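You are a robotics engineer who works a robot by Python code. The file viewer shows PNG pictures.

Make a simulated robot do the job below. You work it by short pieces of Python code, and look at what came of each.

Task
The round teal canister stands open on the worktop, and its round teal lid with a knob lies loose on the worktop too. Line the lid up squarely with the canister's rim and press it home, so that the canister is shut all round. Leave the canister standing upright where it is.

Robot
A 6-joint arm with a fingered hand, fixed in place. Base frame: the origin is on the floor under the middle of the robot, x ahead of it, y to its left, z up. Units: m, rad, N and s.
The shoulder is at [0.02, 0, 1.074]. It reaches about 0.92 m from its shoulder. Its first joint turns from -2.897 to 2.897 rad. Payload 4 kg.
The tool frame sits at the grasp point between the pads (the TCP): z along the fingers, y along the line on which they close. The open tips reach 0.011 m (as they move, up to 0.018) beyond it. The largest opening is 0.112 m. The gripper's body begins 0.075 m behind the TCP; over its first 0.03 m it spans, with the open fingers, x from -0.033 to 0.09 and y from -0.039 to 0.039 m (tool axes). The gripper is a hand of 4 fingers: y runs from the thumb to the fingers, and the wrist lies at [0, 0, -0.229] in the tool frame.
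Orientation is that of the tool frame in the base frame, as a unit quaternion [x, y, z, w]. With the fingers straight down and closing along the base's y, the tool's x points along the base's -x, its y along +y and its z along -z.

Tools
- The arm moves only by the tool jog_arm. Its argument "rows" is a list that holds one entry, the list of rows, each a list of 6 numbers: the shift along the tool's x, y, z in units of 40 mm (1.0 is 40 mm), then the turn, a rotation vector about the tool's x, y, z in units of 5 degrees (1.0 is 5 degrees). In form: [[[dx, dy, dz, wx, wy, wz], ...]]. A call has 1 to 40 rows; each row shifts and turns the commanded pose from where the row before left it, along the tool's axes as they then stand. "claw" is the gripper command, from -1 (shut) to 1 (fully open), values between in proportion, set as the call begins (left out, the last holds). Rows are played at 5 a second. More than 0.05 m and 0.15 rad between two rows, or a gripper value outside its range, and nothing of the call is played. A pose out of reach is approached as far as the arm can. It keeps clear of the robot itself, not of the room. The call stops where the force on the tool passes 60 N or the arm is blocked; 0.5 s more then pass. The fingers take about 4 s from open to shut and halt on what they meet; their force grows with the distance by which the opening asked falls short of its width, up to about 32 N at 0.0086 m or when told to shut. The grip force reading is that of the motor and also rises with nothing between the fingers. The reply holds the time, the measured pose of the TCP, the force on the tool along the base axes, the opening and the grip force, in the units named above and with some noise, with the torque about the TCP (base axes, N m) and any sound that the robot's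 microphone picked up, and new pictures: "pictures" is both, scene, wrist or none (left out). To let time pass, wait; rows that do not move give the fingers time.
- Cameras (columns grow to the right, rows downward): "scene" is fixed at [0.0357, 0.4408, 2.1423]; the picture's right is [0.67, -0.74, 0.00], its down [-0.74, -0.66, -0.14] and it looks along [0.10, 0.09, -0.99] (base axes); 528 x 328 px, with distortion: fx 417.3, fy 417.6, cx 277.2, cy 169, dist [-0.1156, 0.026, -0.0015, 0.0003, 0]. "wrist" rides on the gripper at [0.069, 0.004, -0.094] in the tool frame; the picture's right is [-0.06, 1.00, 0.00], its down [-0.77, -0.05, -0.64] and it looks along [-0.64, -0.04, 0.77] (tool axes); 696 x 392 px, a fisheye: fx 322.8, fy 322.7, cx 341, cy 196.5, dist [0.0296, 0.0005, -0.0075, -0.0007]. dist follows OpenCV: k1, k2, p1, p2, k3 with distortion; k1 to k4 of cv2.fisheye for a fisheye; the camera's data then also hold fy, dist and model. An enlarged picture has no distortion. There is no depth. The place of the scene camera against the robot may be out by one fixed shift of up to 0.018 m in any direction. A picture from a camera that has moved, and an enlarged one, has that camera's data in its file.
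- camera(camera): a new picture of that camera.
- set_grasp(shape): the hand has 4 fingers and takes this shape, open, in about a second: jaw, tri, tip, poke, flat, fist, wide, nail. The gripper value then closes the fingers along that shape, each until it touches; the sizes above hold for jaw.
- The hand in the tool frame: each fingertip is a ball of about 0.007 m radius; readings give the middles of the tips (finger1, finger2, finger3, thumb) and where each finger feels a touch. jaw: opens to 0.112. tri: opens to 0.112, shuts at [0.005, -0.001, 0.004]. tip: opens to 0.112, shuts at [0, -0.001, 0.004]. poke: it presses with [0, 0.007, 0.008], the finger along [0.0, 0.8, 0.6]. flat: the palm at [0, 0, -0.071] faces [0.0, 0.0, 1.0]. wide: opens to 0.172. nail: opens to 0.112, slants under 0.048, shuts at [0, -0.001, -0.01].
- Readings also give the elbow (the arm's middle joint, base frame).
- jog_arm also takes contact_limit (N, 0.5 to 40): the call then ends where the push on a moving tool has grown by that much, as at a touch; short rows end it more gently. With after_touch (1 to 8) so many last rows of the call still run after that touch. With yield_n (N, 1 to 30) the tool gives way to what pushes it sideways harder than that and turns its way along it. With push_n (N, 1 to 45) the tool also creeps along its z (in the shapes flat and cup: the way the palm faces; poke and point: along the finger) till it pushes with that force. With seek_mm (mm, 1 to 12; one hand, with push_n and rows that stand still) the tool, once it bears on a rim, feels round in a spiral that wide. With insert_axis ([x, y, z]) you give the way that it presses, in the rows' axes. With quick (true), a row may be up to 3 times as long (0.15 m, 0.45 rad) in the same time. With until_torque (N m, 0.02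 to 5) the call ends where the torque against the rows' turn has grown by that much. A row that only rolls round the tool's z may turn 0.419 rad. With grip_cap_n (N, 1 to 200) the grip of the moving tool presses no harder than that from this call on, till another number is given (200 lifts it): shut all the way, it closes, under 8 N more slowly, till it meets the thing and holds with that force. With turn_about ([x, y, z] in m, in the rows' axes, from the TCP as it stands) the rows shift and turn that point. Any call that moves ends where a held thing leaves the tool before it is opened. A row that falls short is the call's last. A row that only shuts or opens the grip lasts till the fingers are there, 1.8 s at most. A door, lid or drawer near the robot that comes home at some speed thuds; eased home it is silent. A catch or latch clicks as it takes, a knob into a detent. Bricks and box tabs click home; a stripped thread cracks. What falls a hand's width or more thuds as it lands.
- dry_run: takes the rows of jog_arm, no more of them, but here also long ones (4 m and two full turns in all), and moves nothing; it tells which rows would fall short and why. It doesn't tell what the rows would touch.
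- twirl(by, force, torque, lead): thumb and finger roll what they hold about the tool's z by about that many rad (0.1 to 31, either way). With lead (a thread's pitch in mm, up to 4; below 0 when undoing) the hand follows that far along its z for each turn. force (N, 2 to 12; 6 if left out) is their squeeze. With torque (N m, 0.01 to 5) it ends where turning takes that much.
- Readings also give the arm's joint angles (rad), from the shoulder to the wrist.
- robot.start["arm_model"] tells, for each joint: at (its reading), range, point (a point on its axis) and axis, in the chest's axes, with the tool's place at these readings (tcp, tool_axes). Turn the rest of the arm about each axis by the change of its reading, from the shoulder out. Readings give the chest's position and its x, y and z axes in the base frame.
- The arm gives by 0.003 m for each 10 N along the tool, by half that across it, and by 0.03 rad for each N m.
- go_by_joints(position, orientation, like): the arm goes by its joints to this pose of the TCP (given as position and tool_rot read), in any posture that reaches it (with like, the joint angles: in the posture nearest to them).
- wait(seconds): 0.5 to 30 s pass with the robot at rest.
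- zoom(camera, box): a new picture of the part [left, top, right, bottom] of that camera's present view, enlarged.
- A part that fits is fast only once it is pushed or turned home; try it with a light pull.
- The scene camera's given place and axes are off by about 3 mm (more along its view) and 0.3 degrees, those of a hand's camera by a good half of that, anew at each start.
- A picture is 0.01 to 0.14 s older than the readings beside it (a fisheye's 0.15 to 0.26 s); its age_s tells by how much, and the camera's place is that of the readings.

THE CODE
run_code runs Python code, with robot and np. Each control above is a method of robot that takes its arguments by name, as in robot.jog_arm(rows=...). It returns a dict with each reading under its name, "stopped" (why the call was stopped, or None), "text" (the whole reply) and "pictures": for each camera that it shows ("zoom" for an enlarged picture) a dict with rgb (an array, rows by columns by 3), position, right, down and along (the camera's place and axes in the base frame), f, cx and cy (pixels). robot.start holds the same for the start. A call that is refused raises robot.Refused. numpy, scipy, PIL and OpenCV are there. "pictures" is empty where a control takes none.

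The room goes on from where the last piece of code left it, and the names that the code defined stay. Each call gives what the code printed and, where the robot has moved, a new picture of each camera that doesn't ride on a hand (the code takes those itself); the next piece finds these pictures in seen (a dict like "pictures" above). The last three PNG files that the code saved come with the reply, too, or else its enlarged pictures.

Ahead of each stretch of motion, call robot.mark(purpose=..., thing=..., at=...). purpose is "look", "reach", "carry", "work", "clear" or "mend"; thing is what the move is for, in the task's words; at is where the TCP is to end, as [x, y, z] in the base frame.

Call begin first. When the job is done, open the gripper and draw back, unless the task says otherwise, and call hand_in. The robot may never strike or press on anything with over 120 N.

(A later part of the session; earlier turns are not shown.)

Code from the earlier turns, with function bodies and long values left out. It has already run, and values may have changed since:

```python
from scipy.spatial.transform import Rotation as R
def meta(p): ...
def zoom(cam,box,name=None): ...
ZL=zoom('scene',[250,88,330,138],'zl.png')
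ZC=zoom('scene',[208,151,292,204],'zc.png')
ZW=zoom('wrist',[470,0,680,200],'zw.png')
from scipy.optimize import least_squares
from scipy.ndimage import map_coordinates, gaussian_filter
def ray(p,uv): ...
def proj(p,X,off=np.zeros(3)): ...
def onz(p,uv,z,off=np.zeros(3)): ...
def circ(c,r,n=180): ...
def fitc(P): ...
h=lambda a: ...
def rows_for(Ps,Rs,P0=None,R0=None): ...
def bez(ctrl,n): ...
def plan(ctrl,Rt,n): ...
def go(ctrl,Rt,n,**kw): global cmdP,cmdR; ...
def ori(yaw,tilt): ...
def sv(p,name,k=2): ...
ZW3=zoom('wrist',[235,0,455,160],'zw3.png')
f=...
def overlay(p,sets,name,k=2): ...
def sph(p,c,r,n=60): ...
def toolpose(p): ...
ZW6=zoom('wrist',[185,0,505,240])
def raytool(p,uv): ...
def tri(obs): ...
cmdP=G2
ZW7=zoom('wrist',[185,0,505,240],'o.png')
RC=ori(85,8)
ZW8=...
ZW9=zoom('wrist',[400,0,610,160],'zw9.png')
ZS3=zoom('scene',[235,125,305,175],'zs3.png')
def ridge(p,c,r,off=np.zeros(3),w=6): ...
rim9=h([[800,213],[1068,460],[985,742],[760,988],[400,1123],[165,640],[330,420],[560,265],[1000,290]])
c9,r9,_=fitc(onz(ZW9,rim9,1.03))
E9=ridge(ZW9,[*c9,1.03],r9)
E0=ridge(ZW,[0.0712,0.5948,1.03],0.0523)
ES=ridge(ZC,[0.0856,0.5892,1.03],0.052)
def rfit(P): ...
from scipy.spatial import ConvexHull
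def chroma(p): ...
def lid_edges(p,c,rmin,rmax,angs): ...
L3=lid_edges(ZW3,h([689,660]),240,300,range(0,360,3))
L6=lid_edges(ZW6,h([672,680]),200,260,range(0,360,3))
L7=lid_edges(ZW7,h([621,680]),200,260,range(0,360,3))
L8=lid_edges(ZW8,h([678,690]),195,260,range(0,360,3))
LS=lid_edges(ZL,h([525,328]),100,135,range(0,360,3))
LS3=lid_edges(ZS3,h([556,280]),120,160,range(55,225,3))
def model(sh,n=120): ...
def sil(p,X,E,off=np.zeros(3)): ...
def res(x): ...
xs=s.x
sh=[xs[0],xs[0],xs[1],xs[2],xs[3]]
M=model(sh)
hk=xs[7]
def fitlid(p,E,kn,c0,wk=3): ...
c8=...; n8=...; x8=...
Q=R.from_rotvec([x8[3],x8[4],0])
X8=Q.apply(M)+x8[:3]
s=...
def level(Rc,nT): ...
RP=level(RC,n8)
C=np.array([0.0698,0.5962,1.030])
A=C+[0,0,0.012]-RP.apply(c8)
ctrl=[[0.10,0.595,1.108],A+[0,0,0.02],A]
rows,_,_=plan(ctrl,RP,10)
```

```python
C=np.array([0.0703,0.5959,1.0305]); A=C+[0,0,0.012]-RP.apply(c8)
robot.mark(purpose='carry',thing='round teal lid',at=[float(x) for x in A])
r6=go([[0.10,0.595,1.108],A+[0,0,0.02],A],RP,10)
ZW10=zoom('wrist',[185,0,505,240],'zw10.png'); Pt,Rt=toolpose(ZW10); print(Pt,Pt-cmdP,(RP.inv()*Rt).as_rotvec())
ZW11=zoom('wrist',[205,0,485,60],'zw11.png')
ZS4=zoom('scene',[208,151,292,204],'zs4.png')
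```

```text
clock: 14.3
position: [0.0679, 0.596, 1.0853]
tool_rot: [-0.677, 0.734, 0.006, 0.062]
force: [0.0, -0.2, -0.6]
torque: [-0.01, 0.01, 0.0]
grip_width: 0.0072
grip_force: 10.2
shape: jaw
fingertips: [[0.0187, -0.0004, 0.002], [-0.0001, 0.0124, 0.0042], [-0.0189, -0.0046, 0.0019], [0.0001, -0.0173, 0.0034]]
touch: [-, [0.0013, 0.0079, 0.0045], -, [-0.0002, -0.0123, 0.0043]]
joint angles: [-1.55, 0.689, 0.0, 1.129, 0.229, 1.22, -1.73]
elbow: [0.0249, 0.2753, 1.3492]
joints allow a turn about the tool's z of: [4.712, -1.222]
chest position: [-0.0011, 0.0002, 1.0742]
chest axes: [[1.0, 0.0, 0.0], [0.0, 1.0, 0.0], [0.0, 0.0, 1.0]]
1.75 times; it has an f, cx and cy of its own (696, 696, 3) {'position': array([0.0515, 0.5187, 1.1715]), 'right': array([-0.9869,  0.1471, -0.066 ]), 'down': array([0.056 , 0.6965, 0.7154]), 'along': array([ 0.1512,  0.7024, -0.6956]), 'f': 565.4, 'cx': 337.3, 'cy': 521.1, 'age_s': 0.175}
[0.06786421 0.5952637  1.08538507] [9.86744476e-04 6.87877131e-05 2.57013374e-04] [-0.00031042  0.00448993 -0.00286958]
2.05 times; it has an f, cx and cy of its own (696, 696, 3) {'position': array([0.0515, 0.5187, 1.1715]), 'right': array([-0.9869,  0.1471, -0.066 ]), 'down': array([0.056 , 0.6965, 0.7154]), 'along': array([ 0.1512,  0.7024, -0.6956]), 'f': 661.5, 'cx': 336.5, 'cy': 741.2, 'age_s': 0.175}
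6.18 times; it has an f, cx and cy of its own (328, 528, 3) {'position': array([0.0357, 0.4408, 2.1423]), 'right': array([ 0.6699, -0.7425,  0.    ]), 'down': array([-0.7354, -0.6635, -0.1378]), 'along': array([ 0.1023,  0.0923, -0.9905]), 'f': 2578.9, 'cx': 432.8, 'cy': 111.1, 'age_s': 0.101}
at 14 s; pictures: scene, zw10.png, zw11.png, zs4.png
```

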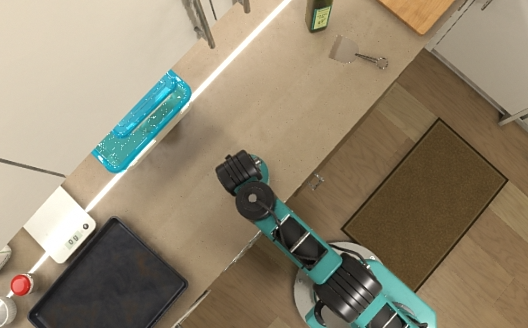

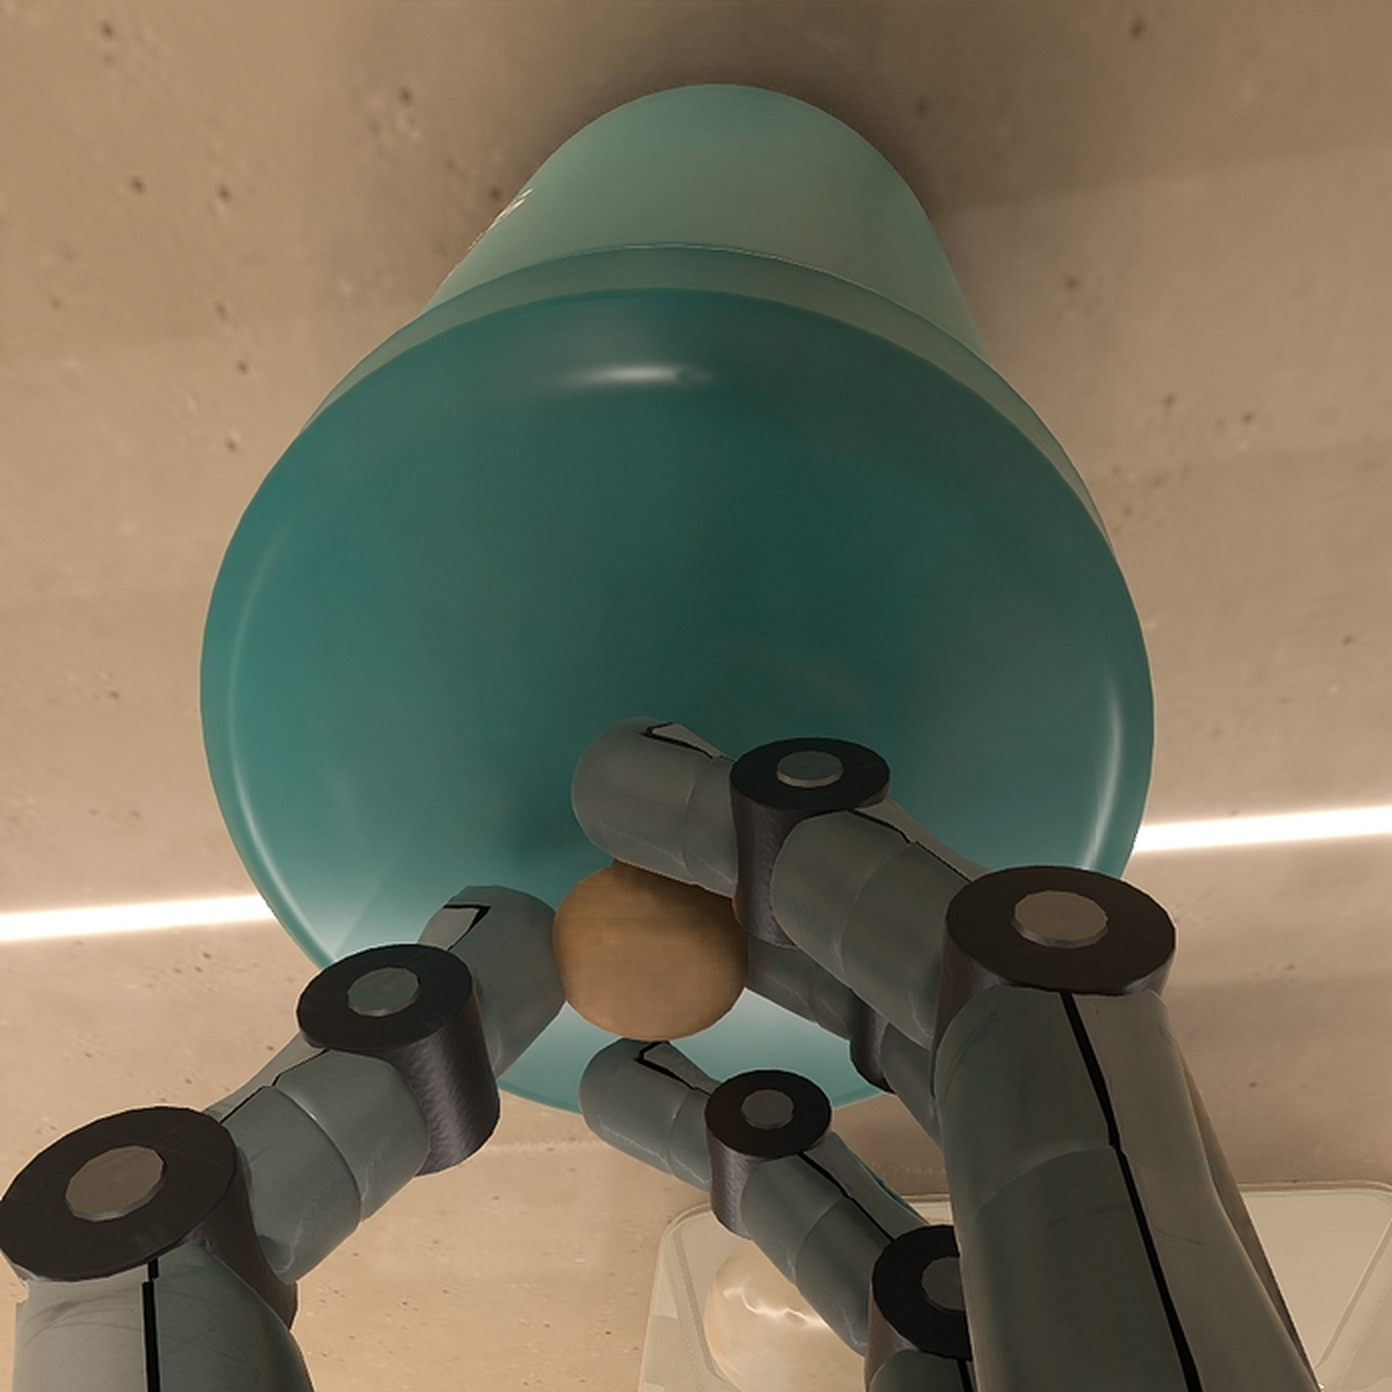

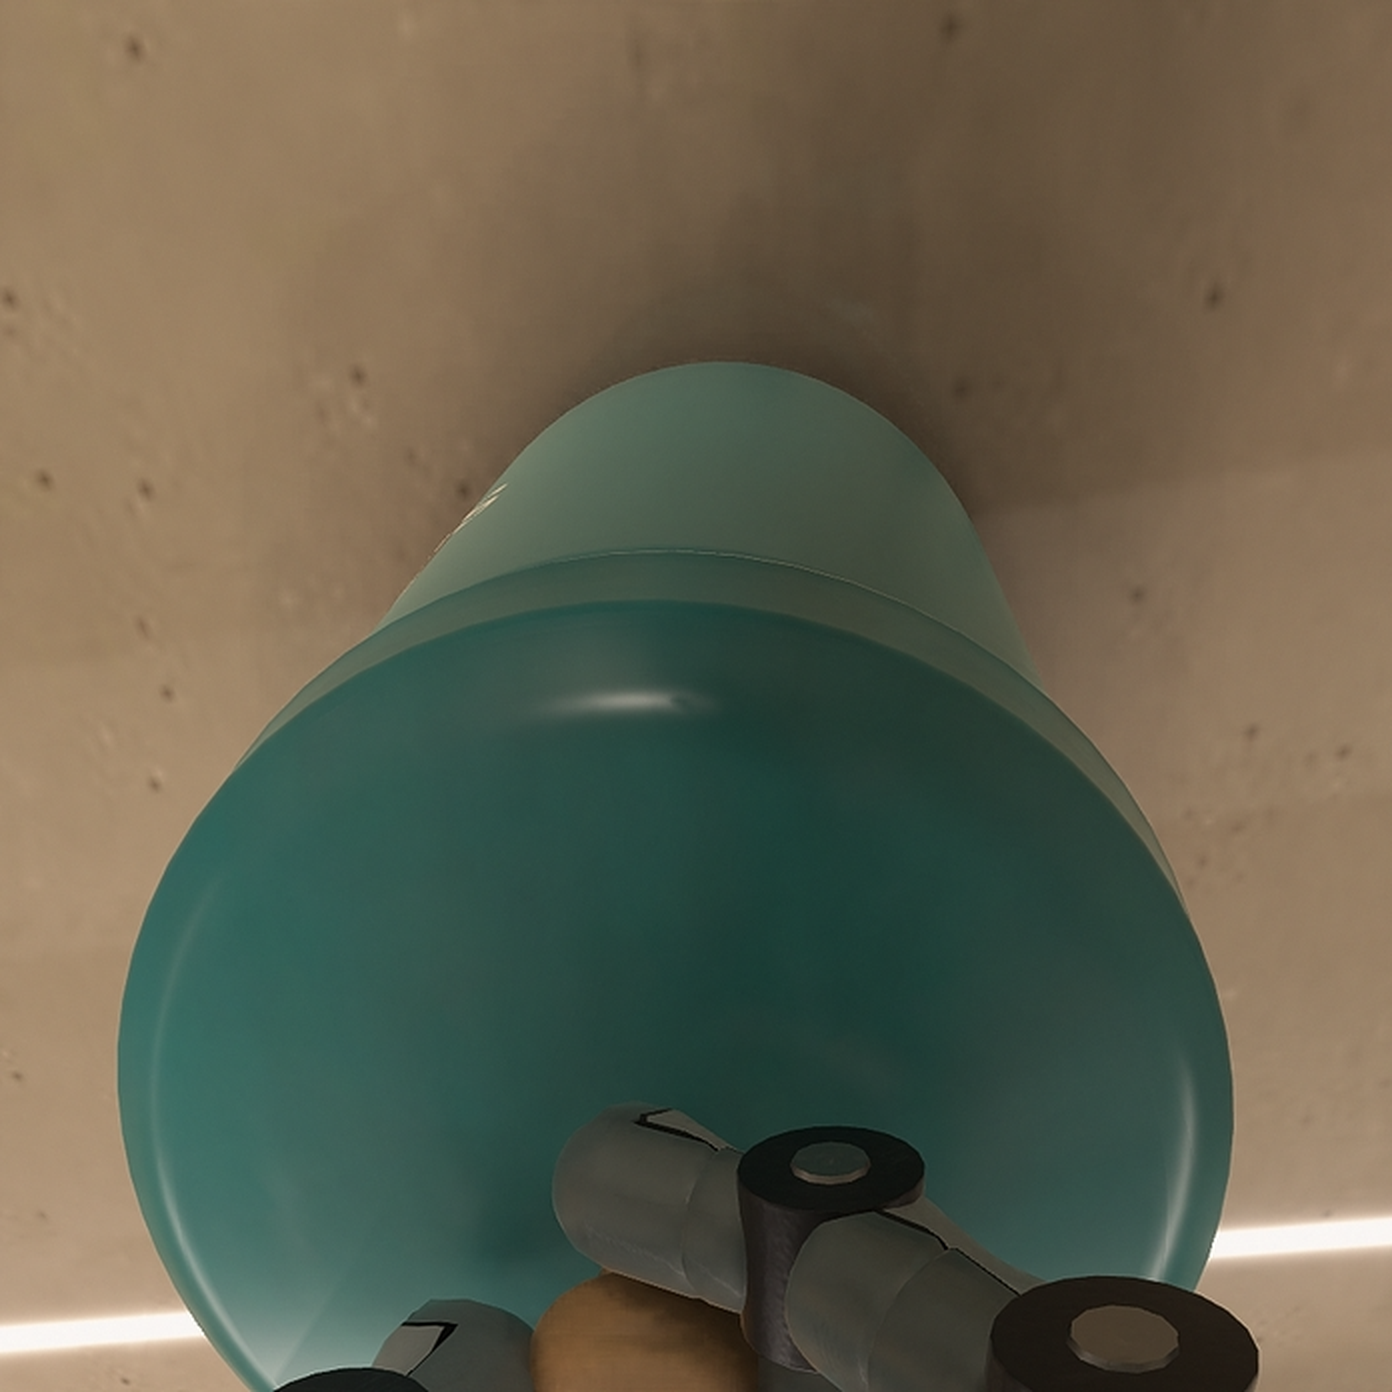

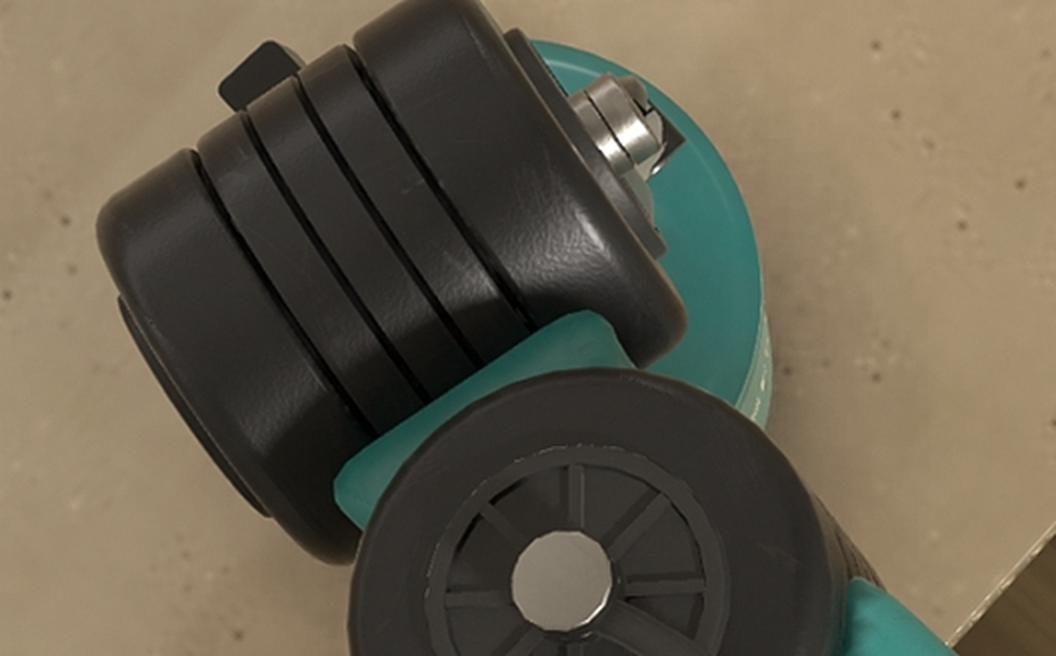

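```python
L10=lid_edges(ZW10,h([677,690]),195,260,list(range(-50,235,2)))
L10=np.vstack([L10,h([[660,246],[560,257],[780,261],[850,283]])])
x10,c10,n10=fitlid(ZW10,L10,h([651.5,949]),[0.07,0.596,1.043],3)
Q10=R.from_rotvec([x10[3],x10[4],0])
CE=lid_edges(ZW10,h([715,360]),110,165,range(196,352,3)); print(len(CE))
can=lambda c,zb=0.897:np.vstack([circ([c[0],c[1],zb],0.0529,120),circ([c[0],c[1],1.030],0.0529,120)])
s=least_squares(lambda c:sil(ZW10,can(c),CE),[0.07,0.596],x_scale=.001,loss='soft_l1'); print('canister in this view',s.x.round(4),np.std(s.fun))
s=least_squares(lambda c:sil(ZW10,can(c,c[2]),CE),[0.07,0.596,0.897],x_scale=.001,loss='soft_l1'); print('canister in this view',s.x.round(4),np.std(s.fun))
LS4=lid_edges(ZS4,h([505,295]),110,140,range(-82,-5,2)); print(len(LS4))
offS=np.array([-0.0148,0.0061,0])
s=least_squares(lambda c:sil(ZS4,Q10.apply(M)+[c[0],c[1],x10[2]],LS4,offS),[0.07,0.596],x_scale=.001,loss='soft_l1'); print('lid by scene',s.x.round(4),np.std(s.fun),'canister by scene 0.0708 0.5957')
ZW12=zoom('wrist',[290,0,390,10])
overlay(ZW12,[(Q10.apply(M)+x10[:3],'yellow'),(circ(C,0.0523,240),'red')],'o.png')
```

```text
c [0.0716 0.5959 1.0424] tilt deg [0.02 0.12] rms 4.69 in tool [ 0.0033 -0.0005  0.043 ] [-0.0974 -0.0745 -0.9925] knob [-0.0005 -0.0034  0.0049]
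27
canister in this view [0.073  0.5958] 0.17331811263348024
canister in this view [0.073  0.5958 0.897 ] 0.17332126321260186
35
lid by scene [0.0699 0.5951] 0.15516545988726718 canister by scene 0.0708 0.5957
6.11 times; it has an f, cx and cy of its own (696, 696, 3) {'position': array([0.0515, 0.5187, 1.1715]), 'right': array([-0.9869,  0.1471, -0.066 ]), 'down': array([0.056 , 0.6965, 0.7154]), 'along': array([ 0.1512,  0.7024, -0.6956]), 'f': 1971.9, 'cx': 354.9, 'cy': 1667.7, 'age_s': 0.175}
at 14 s; pictures: o.png
```

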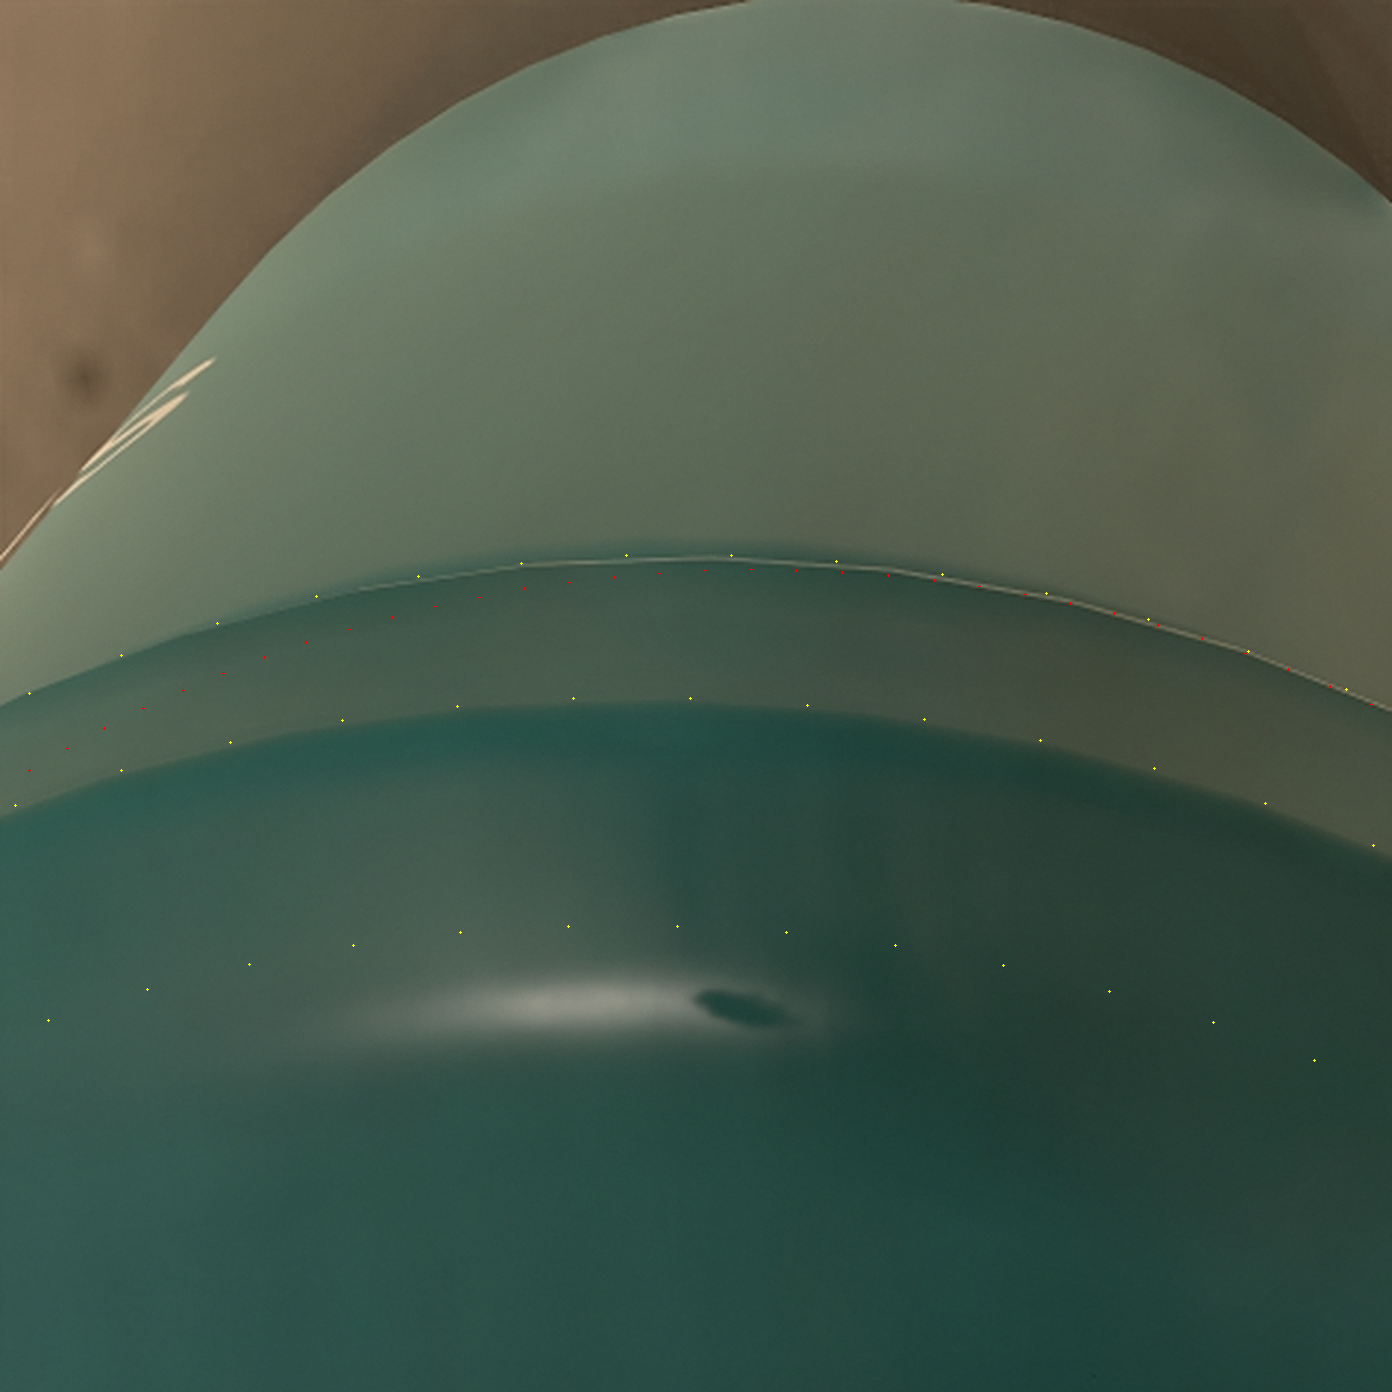

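```python
B=A+[0.001,0.0003,0]
Ps=[B+[0,0,-d] for d in (0.003,0.007,0.010,0.0125,0.015,0.017,0.019,0.021,0.023,0.025,0.027,0.029)]
robot.mark(purpose='carry',thing='round teal lid onto the canister rim',at=[float(x) for x in Ps[-1]])
r7=robot.jog_arm(rows=[rows_for(Ps,[RP]*len(Ps))],contact_limit=3); print(r7['text'],r7['stopped'])
def knobc(p):
    a=p['rgb'].astype(float); return None
ZW13=zoom('wrist',[185,0,505,240],'zw13.png'); Pt,Rt=toolpose(ZW13); print(Pt,Pt-B,(RP.inv()*Rt).as_rotvec())
ZS5=zoom('scene',[208,151,292,204],'zs5.png')
```

```text
clock: 17.1
position: [0.0694, 0.5963, 1.0623]
tool_rot: [-0.677, 0.734, 0.006, 0.062]
force: [0.4, 0.0, 1.0]
torque: [-0.01, -0.04, 0.01]
grip_width: 0.0063
grip_force: 12.6
shape: jaw
fingertips: [[0.0191, -0.0019, 0.0018], [-0.0001, 0.0124, 0.0042], [-0.0187, -0.007, 0.0016], [0.0003, -0.0171, 0.003]]
touch: [-, [0.0012, 0.0085, 0.0049], -, [0.0, -0.0119, 0.0028]]
joint angles: [-1.545, 0.702, 0.0, 1.187, 0.195, 1.154, -1.698]
elbow: [0.0271, 0.2799, 1.3471]
joints allow a turn about the tool's z of: [4.712, -1.222]
chest position: [-0.0011, 0.0002, 1.0742]
chest axes: [[1.0, 0.0, 0.0], [0.0, 1.0, 0.0], [0.0, 0.0, 1.0]]
stopped in row 12: the force on the tool changed by as much as was asked; the commanded pose now lies on the row's line, as far along as the tool got stopped in row 12: the force on the tool changed by as much as was asked; the commanded pose now lies on the row's line, as far along as the tool got
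1.75 times; it has an f, cx and cy of its own (696, 696, 3) {'position': array([0.0514, 0.5189, 1.1481]), 'right': array([-0.9868,  0.1468, -0.0683]), 'down': array([0.0541, 0.6964, 0.7157]), 'along': array([ 0.1526,  0.7025, -0.6951]), 'f': 565.4, 'cx': 337.3, 'cy': 521.1, 'age_s': 0.194}
[0.06794245 0.59548366 1.06203688] [ 6.49858685e-05 -1.12563862e-05 -2.30911710e-02] [ 0.00197708  0.00409877 -0.00338945]
6.18 times; it has an f, cx and cy of its own (328, 528, 3) {'position': array([0.0357, 0.4408, 2.1423]), 'right': array([ 0.6699, -0.7425,  0.    ]), 'down': array([-0.7354, -0.6635, -0.1378]), 'along': array([ 0.1023,  0.0923, -0.9905]), 'f': 2578.9, 'cx': 432.8, 'cy': 111.1, 'age_s': 0.12}
at 17 s; pictures: scene, zw13.png, zs5.png
```

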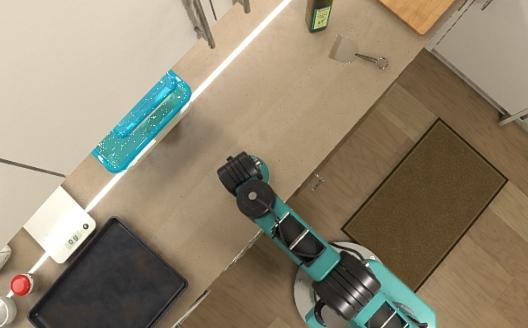

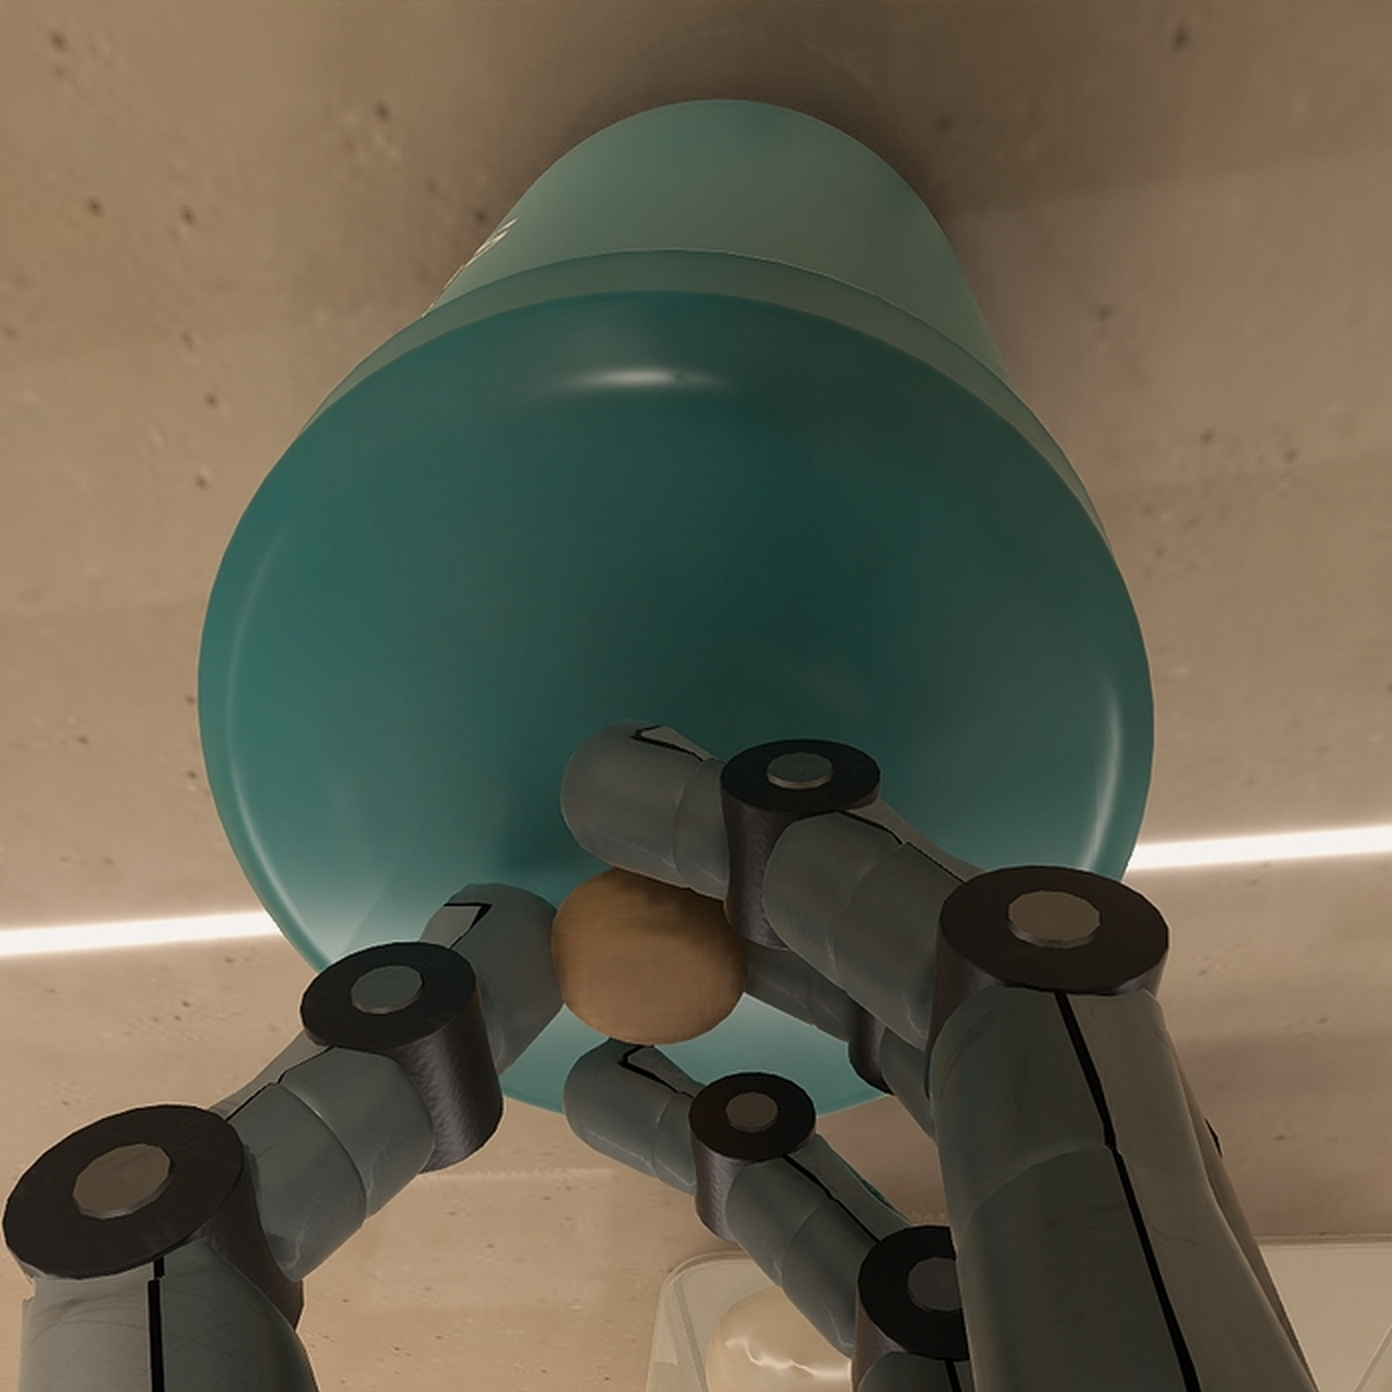

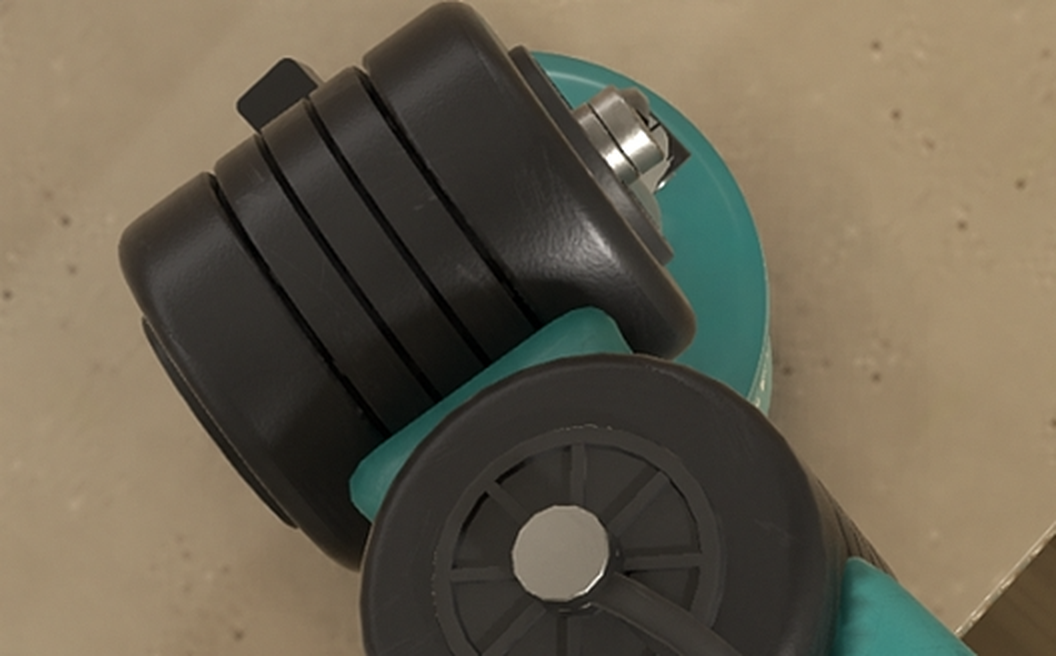

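```python
L13=np.vstack([lid_edges(ZW13,h([676,692]),195,260,list(range(-50,235,2))),h([[660,250]])])
x13,c13,n13=fitlid(ZW13,L13,h([650,953]),[0.07,0.596,1.02],3)
dn=[float(x) for x in RP.inv().apply([0,0,-1])]
robot.mark(purpose='work',thing='press the round teal lid home',at=[float(B[0]),float(B[1]),1.058])
try:
    r8=robot.jog_arm(rows=[[[0.]*6]*8],push_n=25,insert_axis=dn); print(r8['text'])
    ZW14=zoom('wrist',[185,0,505,240],'zw14.png'); Pt,Rt=toolpose(ZW14); print(Pt,Pt-B,(RP.inv()*Rt).as_rotvec())
except robot.Refused as e: print('refused',e)
```

```text
c [0.0719 0.5963 1.0197] tilt deg [ 0.17 -0.05] rms 5.56 in tool [ 0.0031 -0.0007  0.0424] [-0.095  -0.074  -0.9927] knob [-0.0006 -0.0035  0.0043]
clock: 19.1
position: [0.0691, 0.5961, 1.059]
tool_rot: [-0.676, 0.734, 0.015, 0.061]
force: [1.6, -1.7, 22.9]
mean force: [0.0, -1.76, 19.54]
torque: [-0.06, 0.35, -0.03]
grip_width: 0.0071
grip_force: 21.3
shape: jaw
fingertips: [[0.0192, -0.0087, -0.0015], [0.0003, 0.0124, 0.0036], [-0.0191, -0.0117, -0.0006], [0.0003, -0.0158, 0.0019]]
touch: [-, [0.0034, 0.0106, 0.0084], -, [0.0, -0.0111, 0.0007]]
joint angles: [-1.532, 0.695, 0.0, 1.208, 0.154, 1.127, -1.669]
elbow: [0.0311, 0.2751, 1.35]
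joints allow a turn about the tool's z of: [4.712, -1.222]
chest position: [-0.0011, -0.0002, 1.0742]
chest axes: [[1.0, 0.0, 0.0], [0.0, 1.0, 0.0004], [0.0, -0.0004, 1.0]]
heard: snap
1.75 times; it has an f, cx and cy of its own (696, 696, 3) {'position': array([0.0533, 0.5168, 1.1458]), 'right': array([-0.9874,  0.1488, -0.0537]), 'down': array([0.0642, 0.6872, 0.7236]), 'along': array([ 0.1446,  0.7111, -0.6881]), 'f': 565.4, 'cx': 337.3, 'cy': 521.1, 'age_s': 0.187}
[0.06883536 0.59444599 1.0605045 ] [ 0.00095789 -0.00104892 -0.02462355] [-1.16332972e-02 -7.28064428e-03  8.01892354e-05]
at 19 s; pictures: scene, zw14.png
```

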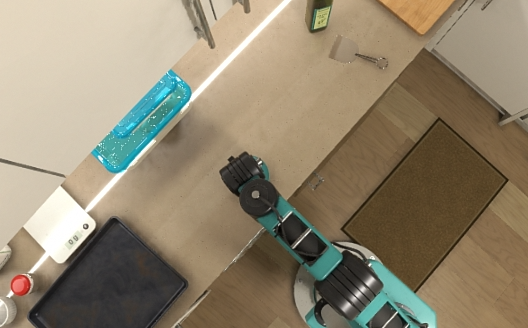

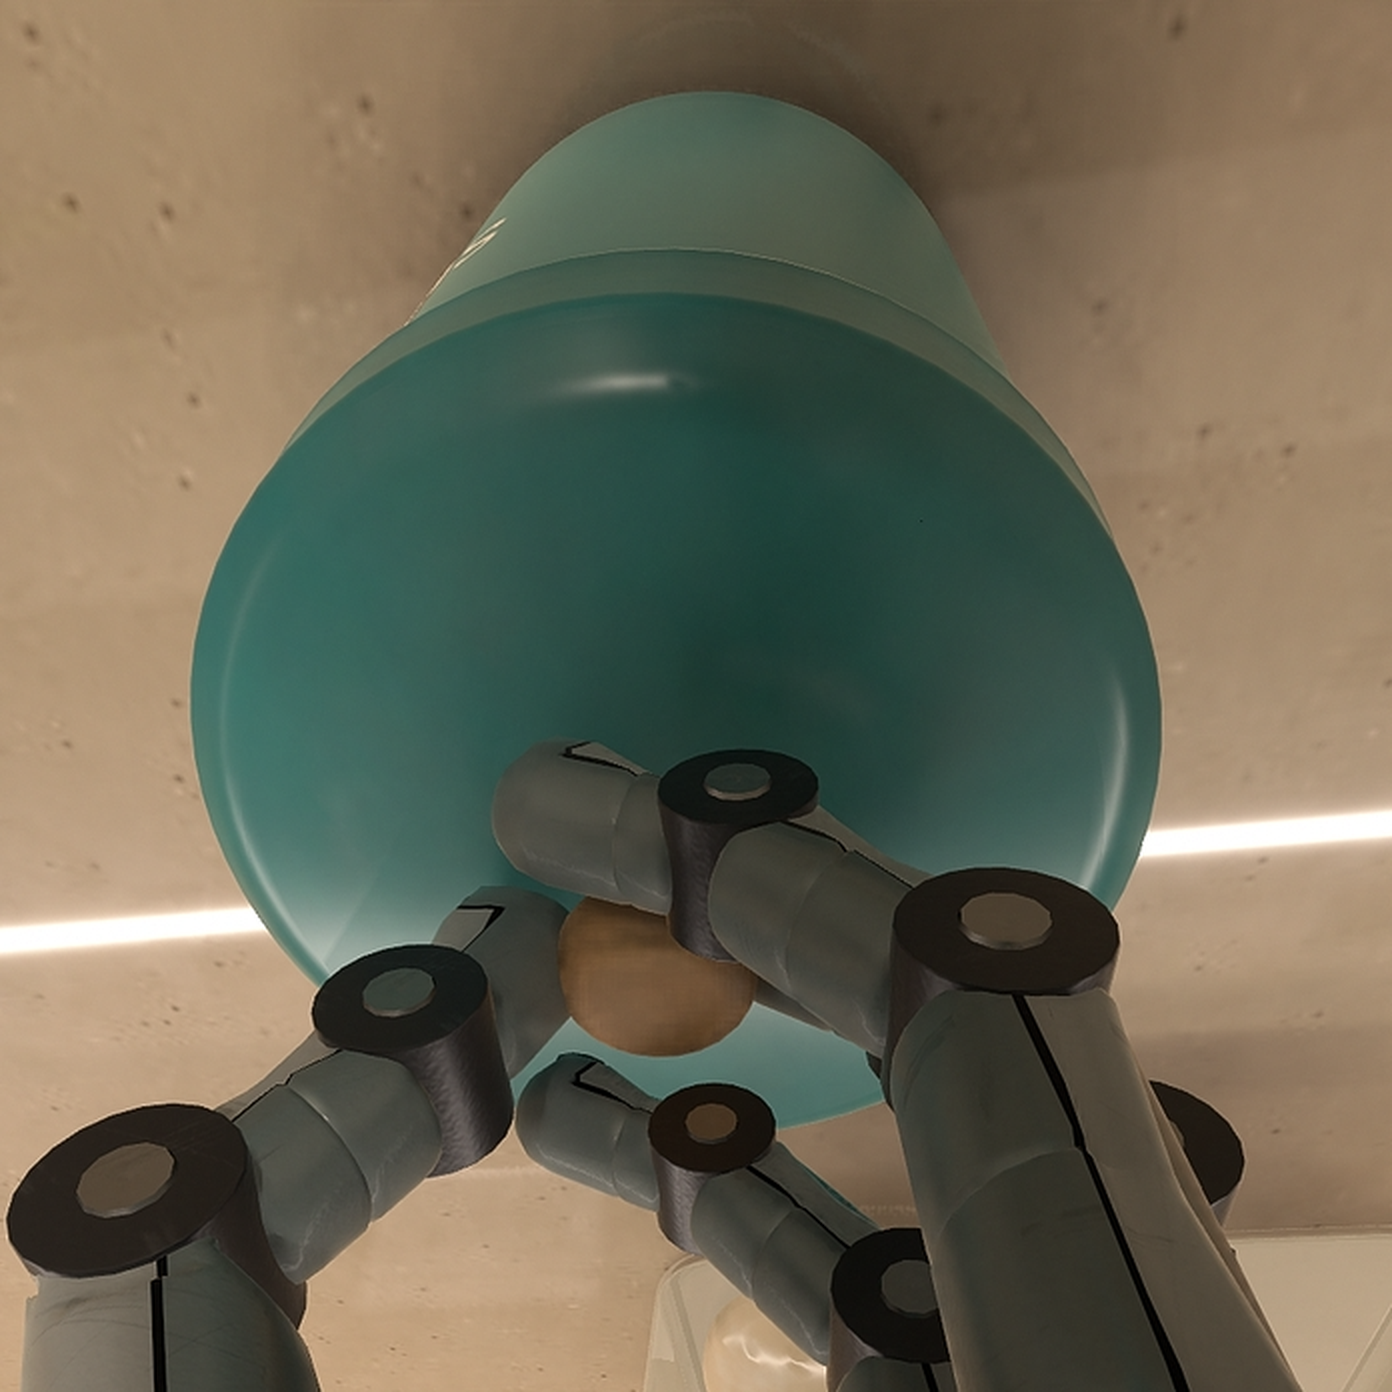

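```python
up=RP.inv().apply([0,0,1.])
def vrow(dz): return [float(x) for x in np.r_[up*dz/0.04,0,0,0]]
robot.mark(purpose='work',thing='light pull on the round teal lid to check that it holds',at=[float(B[0]),float(B[1]),1.063])
r9=robot.jog_arm(rows=[[vrow(0.002),vrow(0.003),vrow(0.002)]+[[0.]*6]*3]); print(r9['text'])
ZW15=zoom('wrist',[185,0,505,240],'zw15.png'); Pt,Rt=toolpose(ZW15); print(Pt,Pt-B,(RP.inv()*Rt).as_rotvec())
```

```text
clock: 20.3
position: [0.071, 0.5955, 1.0606]
tool_rot: [-0.676, 0.735, 0.012, 0.059]
force: [1.6, -3.0, 12.5]
mean force: [1.8, -3.17, 13.22]
torque: [-0.06, 0.28, 0.05]
grip_width: 0.0059
grip_force: 22.0
shape: jaw
fingertips: [[0.0192, -0.0087, -0.0015], [0.0, 0.0139, 0.0041], [-0.0191, -0.0117, -0.0006], [0.0001, -0.0155, 0.0016]]
touch: [-, [0.0033, 0.0117, 0.0078], -, [0.0002, -0.0105, 0.0017]]
joint angles: [-1.532, 0.696, 0.0, 1.201, 0.162, 1.136, -1.677]
elbow: [0.0311, 0.2769, 1.3473]
joints allow a turn about the tool's z of: [4.712, -1.222]
chest position: [-0.0011, -0.0001, 1.0742]
chest axes: [[1.0, 0.0, 0.0], [0.0, 1.0, 0.0003], [0.0, -0.0003, 1.0]]
1.75 times; it has an f, cx and cy of its own (696, 696, 3) {'position': array([0.0543, 0.5168, 1.1457]), 'right': array([-0.987 ,  0.15  , -0.0568]), 'down': array([0.0635, 0.6906, 0.7205]), 'along': array([ 0.1473,  0.7075, -0.6912]), 'f': 565.4, 'cx': 337.3, 'cy': 521.1, 'age_s': 0.185}
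[0.07015604 0.59400939 1.06006785] [ 0.00227858 -0.00148552 -0.0250602 ] [-0.00872029 -0.00257926  0.00095806]
at 20 s; pictures: scene, zw15.png
```

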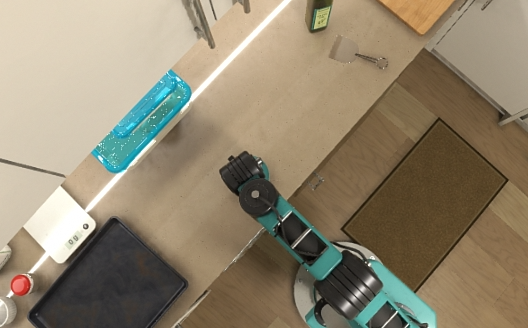

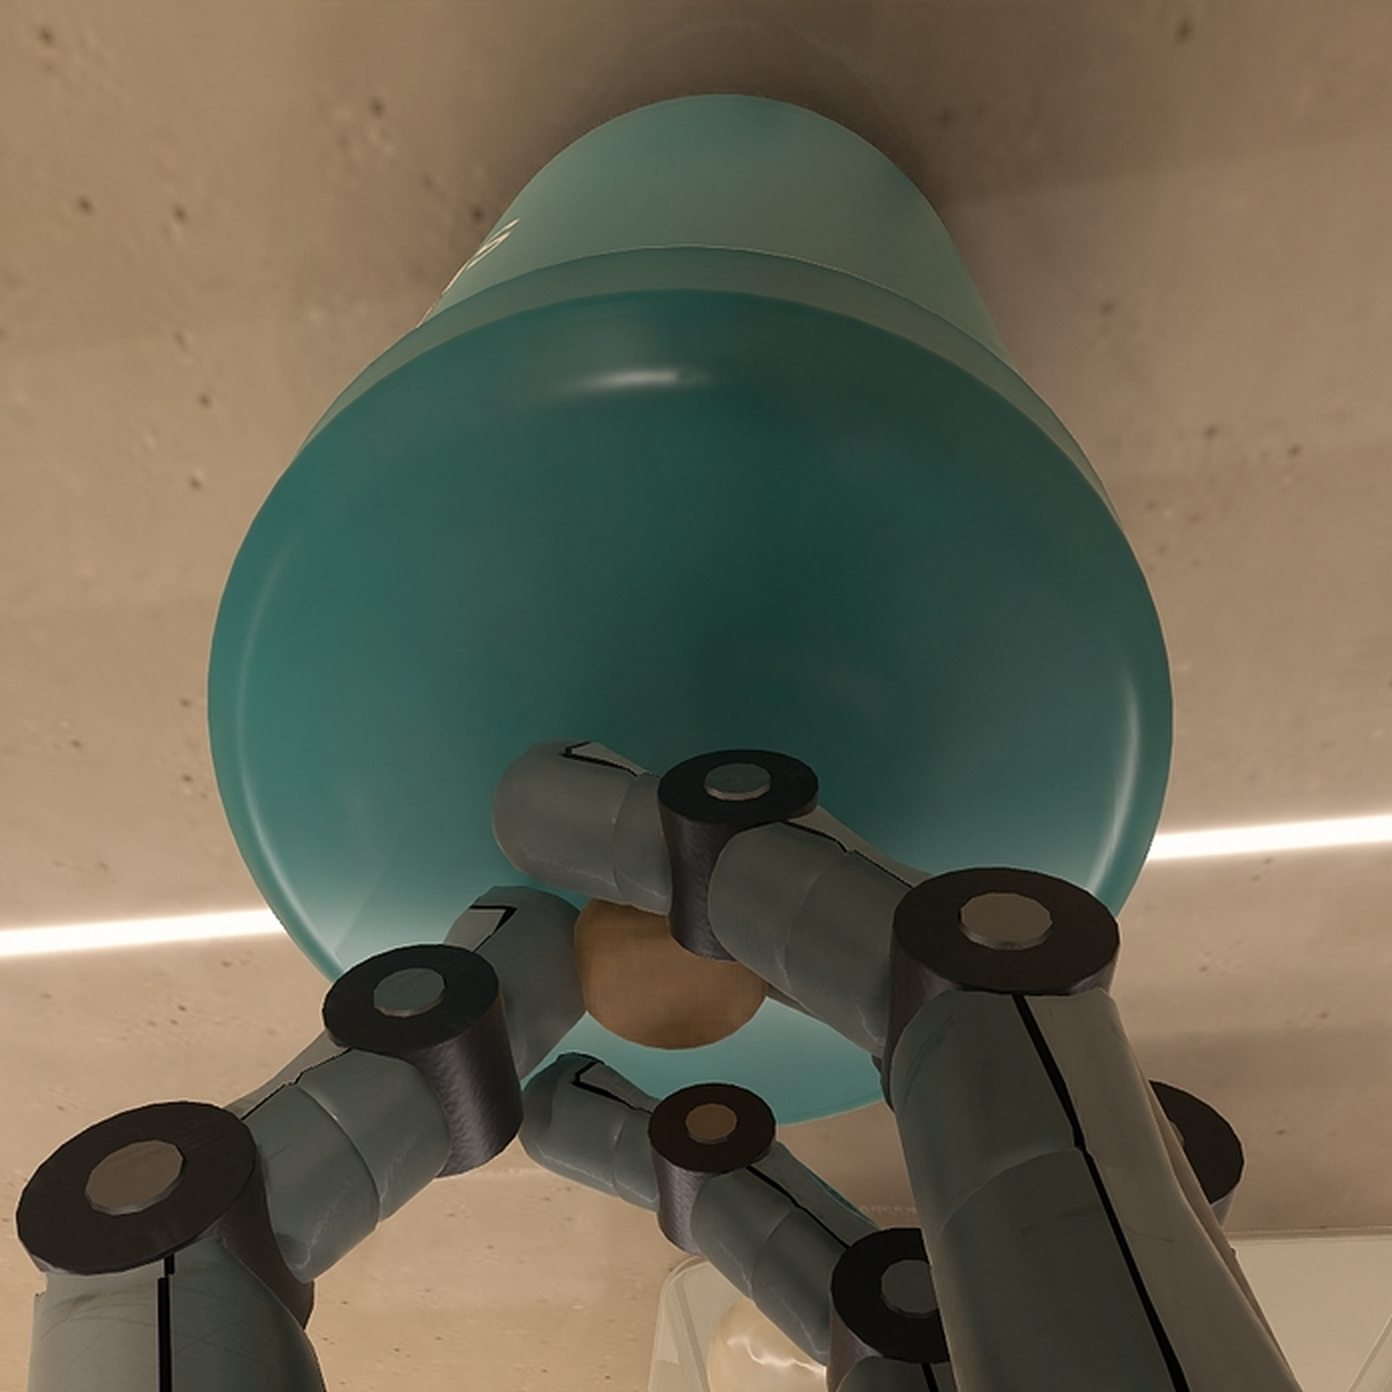

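```python
r10=robot.jog_arm(rows=[[vrow(0.003),vrow(0.004),vrow(0.0025),vrow(0.0015)]+[[0.]*6]*4]); print(r10['text'])
ZW16=zoom('wrist',[185,0,505,240],'zw16.png'); Pt,Rt=toolpose(ZW16); print(Pt,Pt-B,(RP.inv()*Rt).as_rotvec())
```

```text
clock: 22.0
position: [0.069, 0.5964, 1.0659]
tool_rot: [-0.676, 0.734, 0.01, 0.063]
force: [-1.4, -0.1, -0.9]
mean force: [-0.49, -0.02, -0.59]
torque: [-0.03, 0.01, -0.01]
grip_width: 0.0037
grip_force: 9.6
shape: jaw
fingertips: [[0.0189, -0.0023, 0.0025], [-0.0004, 0.0146, 0.0055], [-0.0194, -0.0073, 0.0021], [0.0, -0.0149, 0.003]]
touch: [-, [0.001, 0.0126, 0.0075], -, [0.0004, -0.0097, 0.0036]]
joint angles: [-1.543, 0.693, 0.0, 1.19, 0.188, 1.152, -1.693]
elbow: [0.0315, 0.2803, 1.3491]
joints allow a turn about the tool's z of: [4.712, -1.222]
chest position: [-0.0011, 0.0002, 1.0742]
chest axes: [[1.0, 0.0, 0.0], [0.0, 1.0, 0.0], [0.0, 0.0, 1.0]]
heard: pop
1.75 times; it has an f, cx and cy of its own (696, 696, 3) {'position': array([0.0512, 0.5185, 1.1518]), 'right': array([-0.9866,  0.1494, -0.0654]), 'down': array([0.0572, 0.6922, 0.7195]), 'along': array([ 0.1527,  0.7061, -0.6914]), 'f': 565.4, 'cx': 337.3, 'cy': 521.1, 'age_s': 0.193}
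[0.06773385 0.595534   1.06613808] [-1.43608955e-04  3.90840141e-05 -1.89899717e-02] [-0.00032816 -0.00120106 -0.0004956 ]
at 22 s; pictures: scene, zw16.png
```

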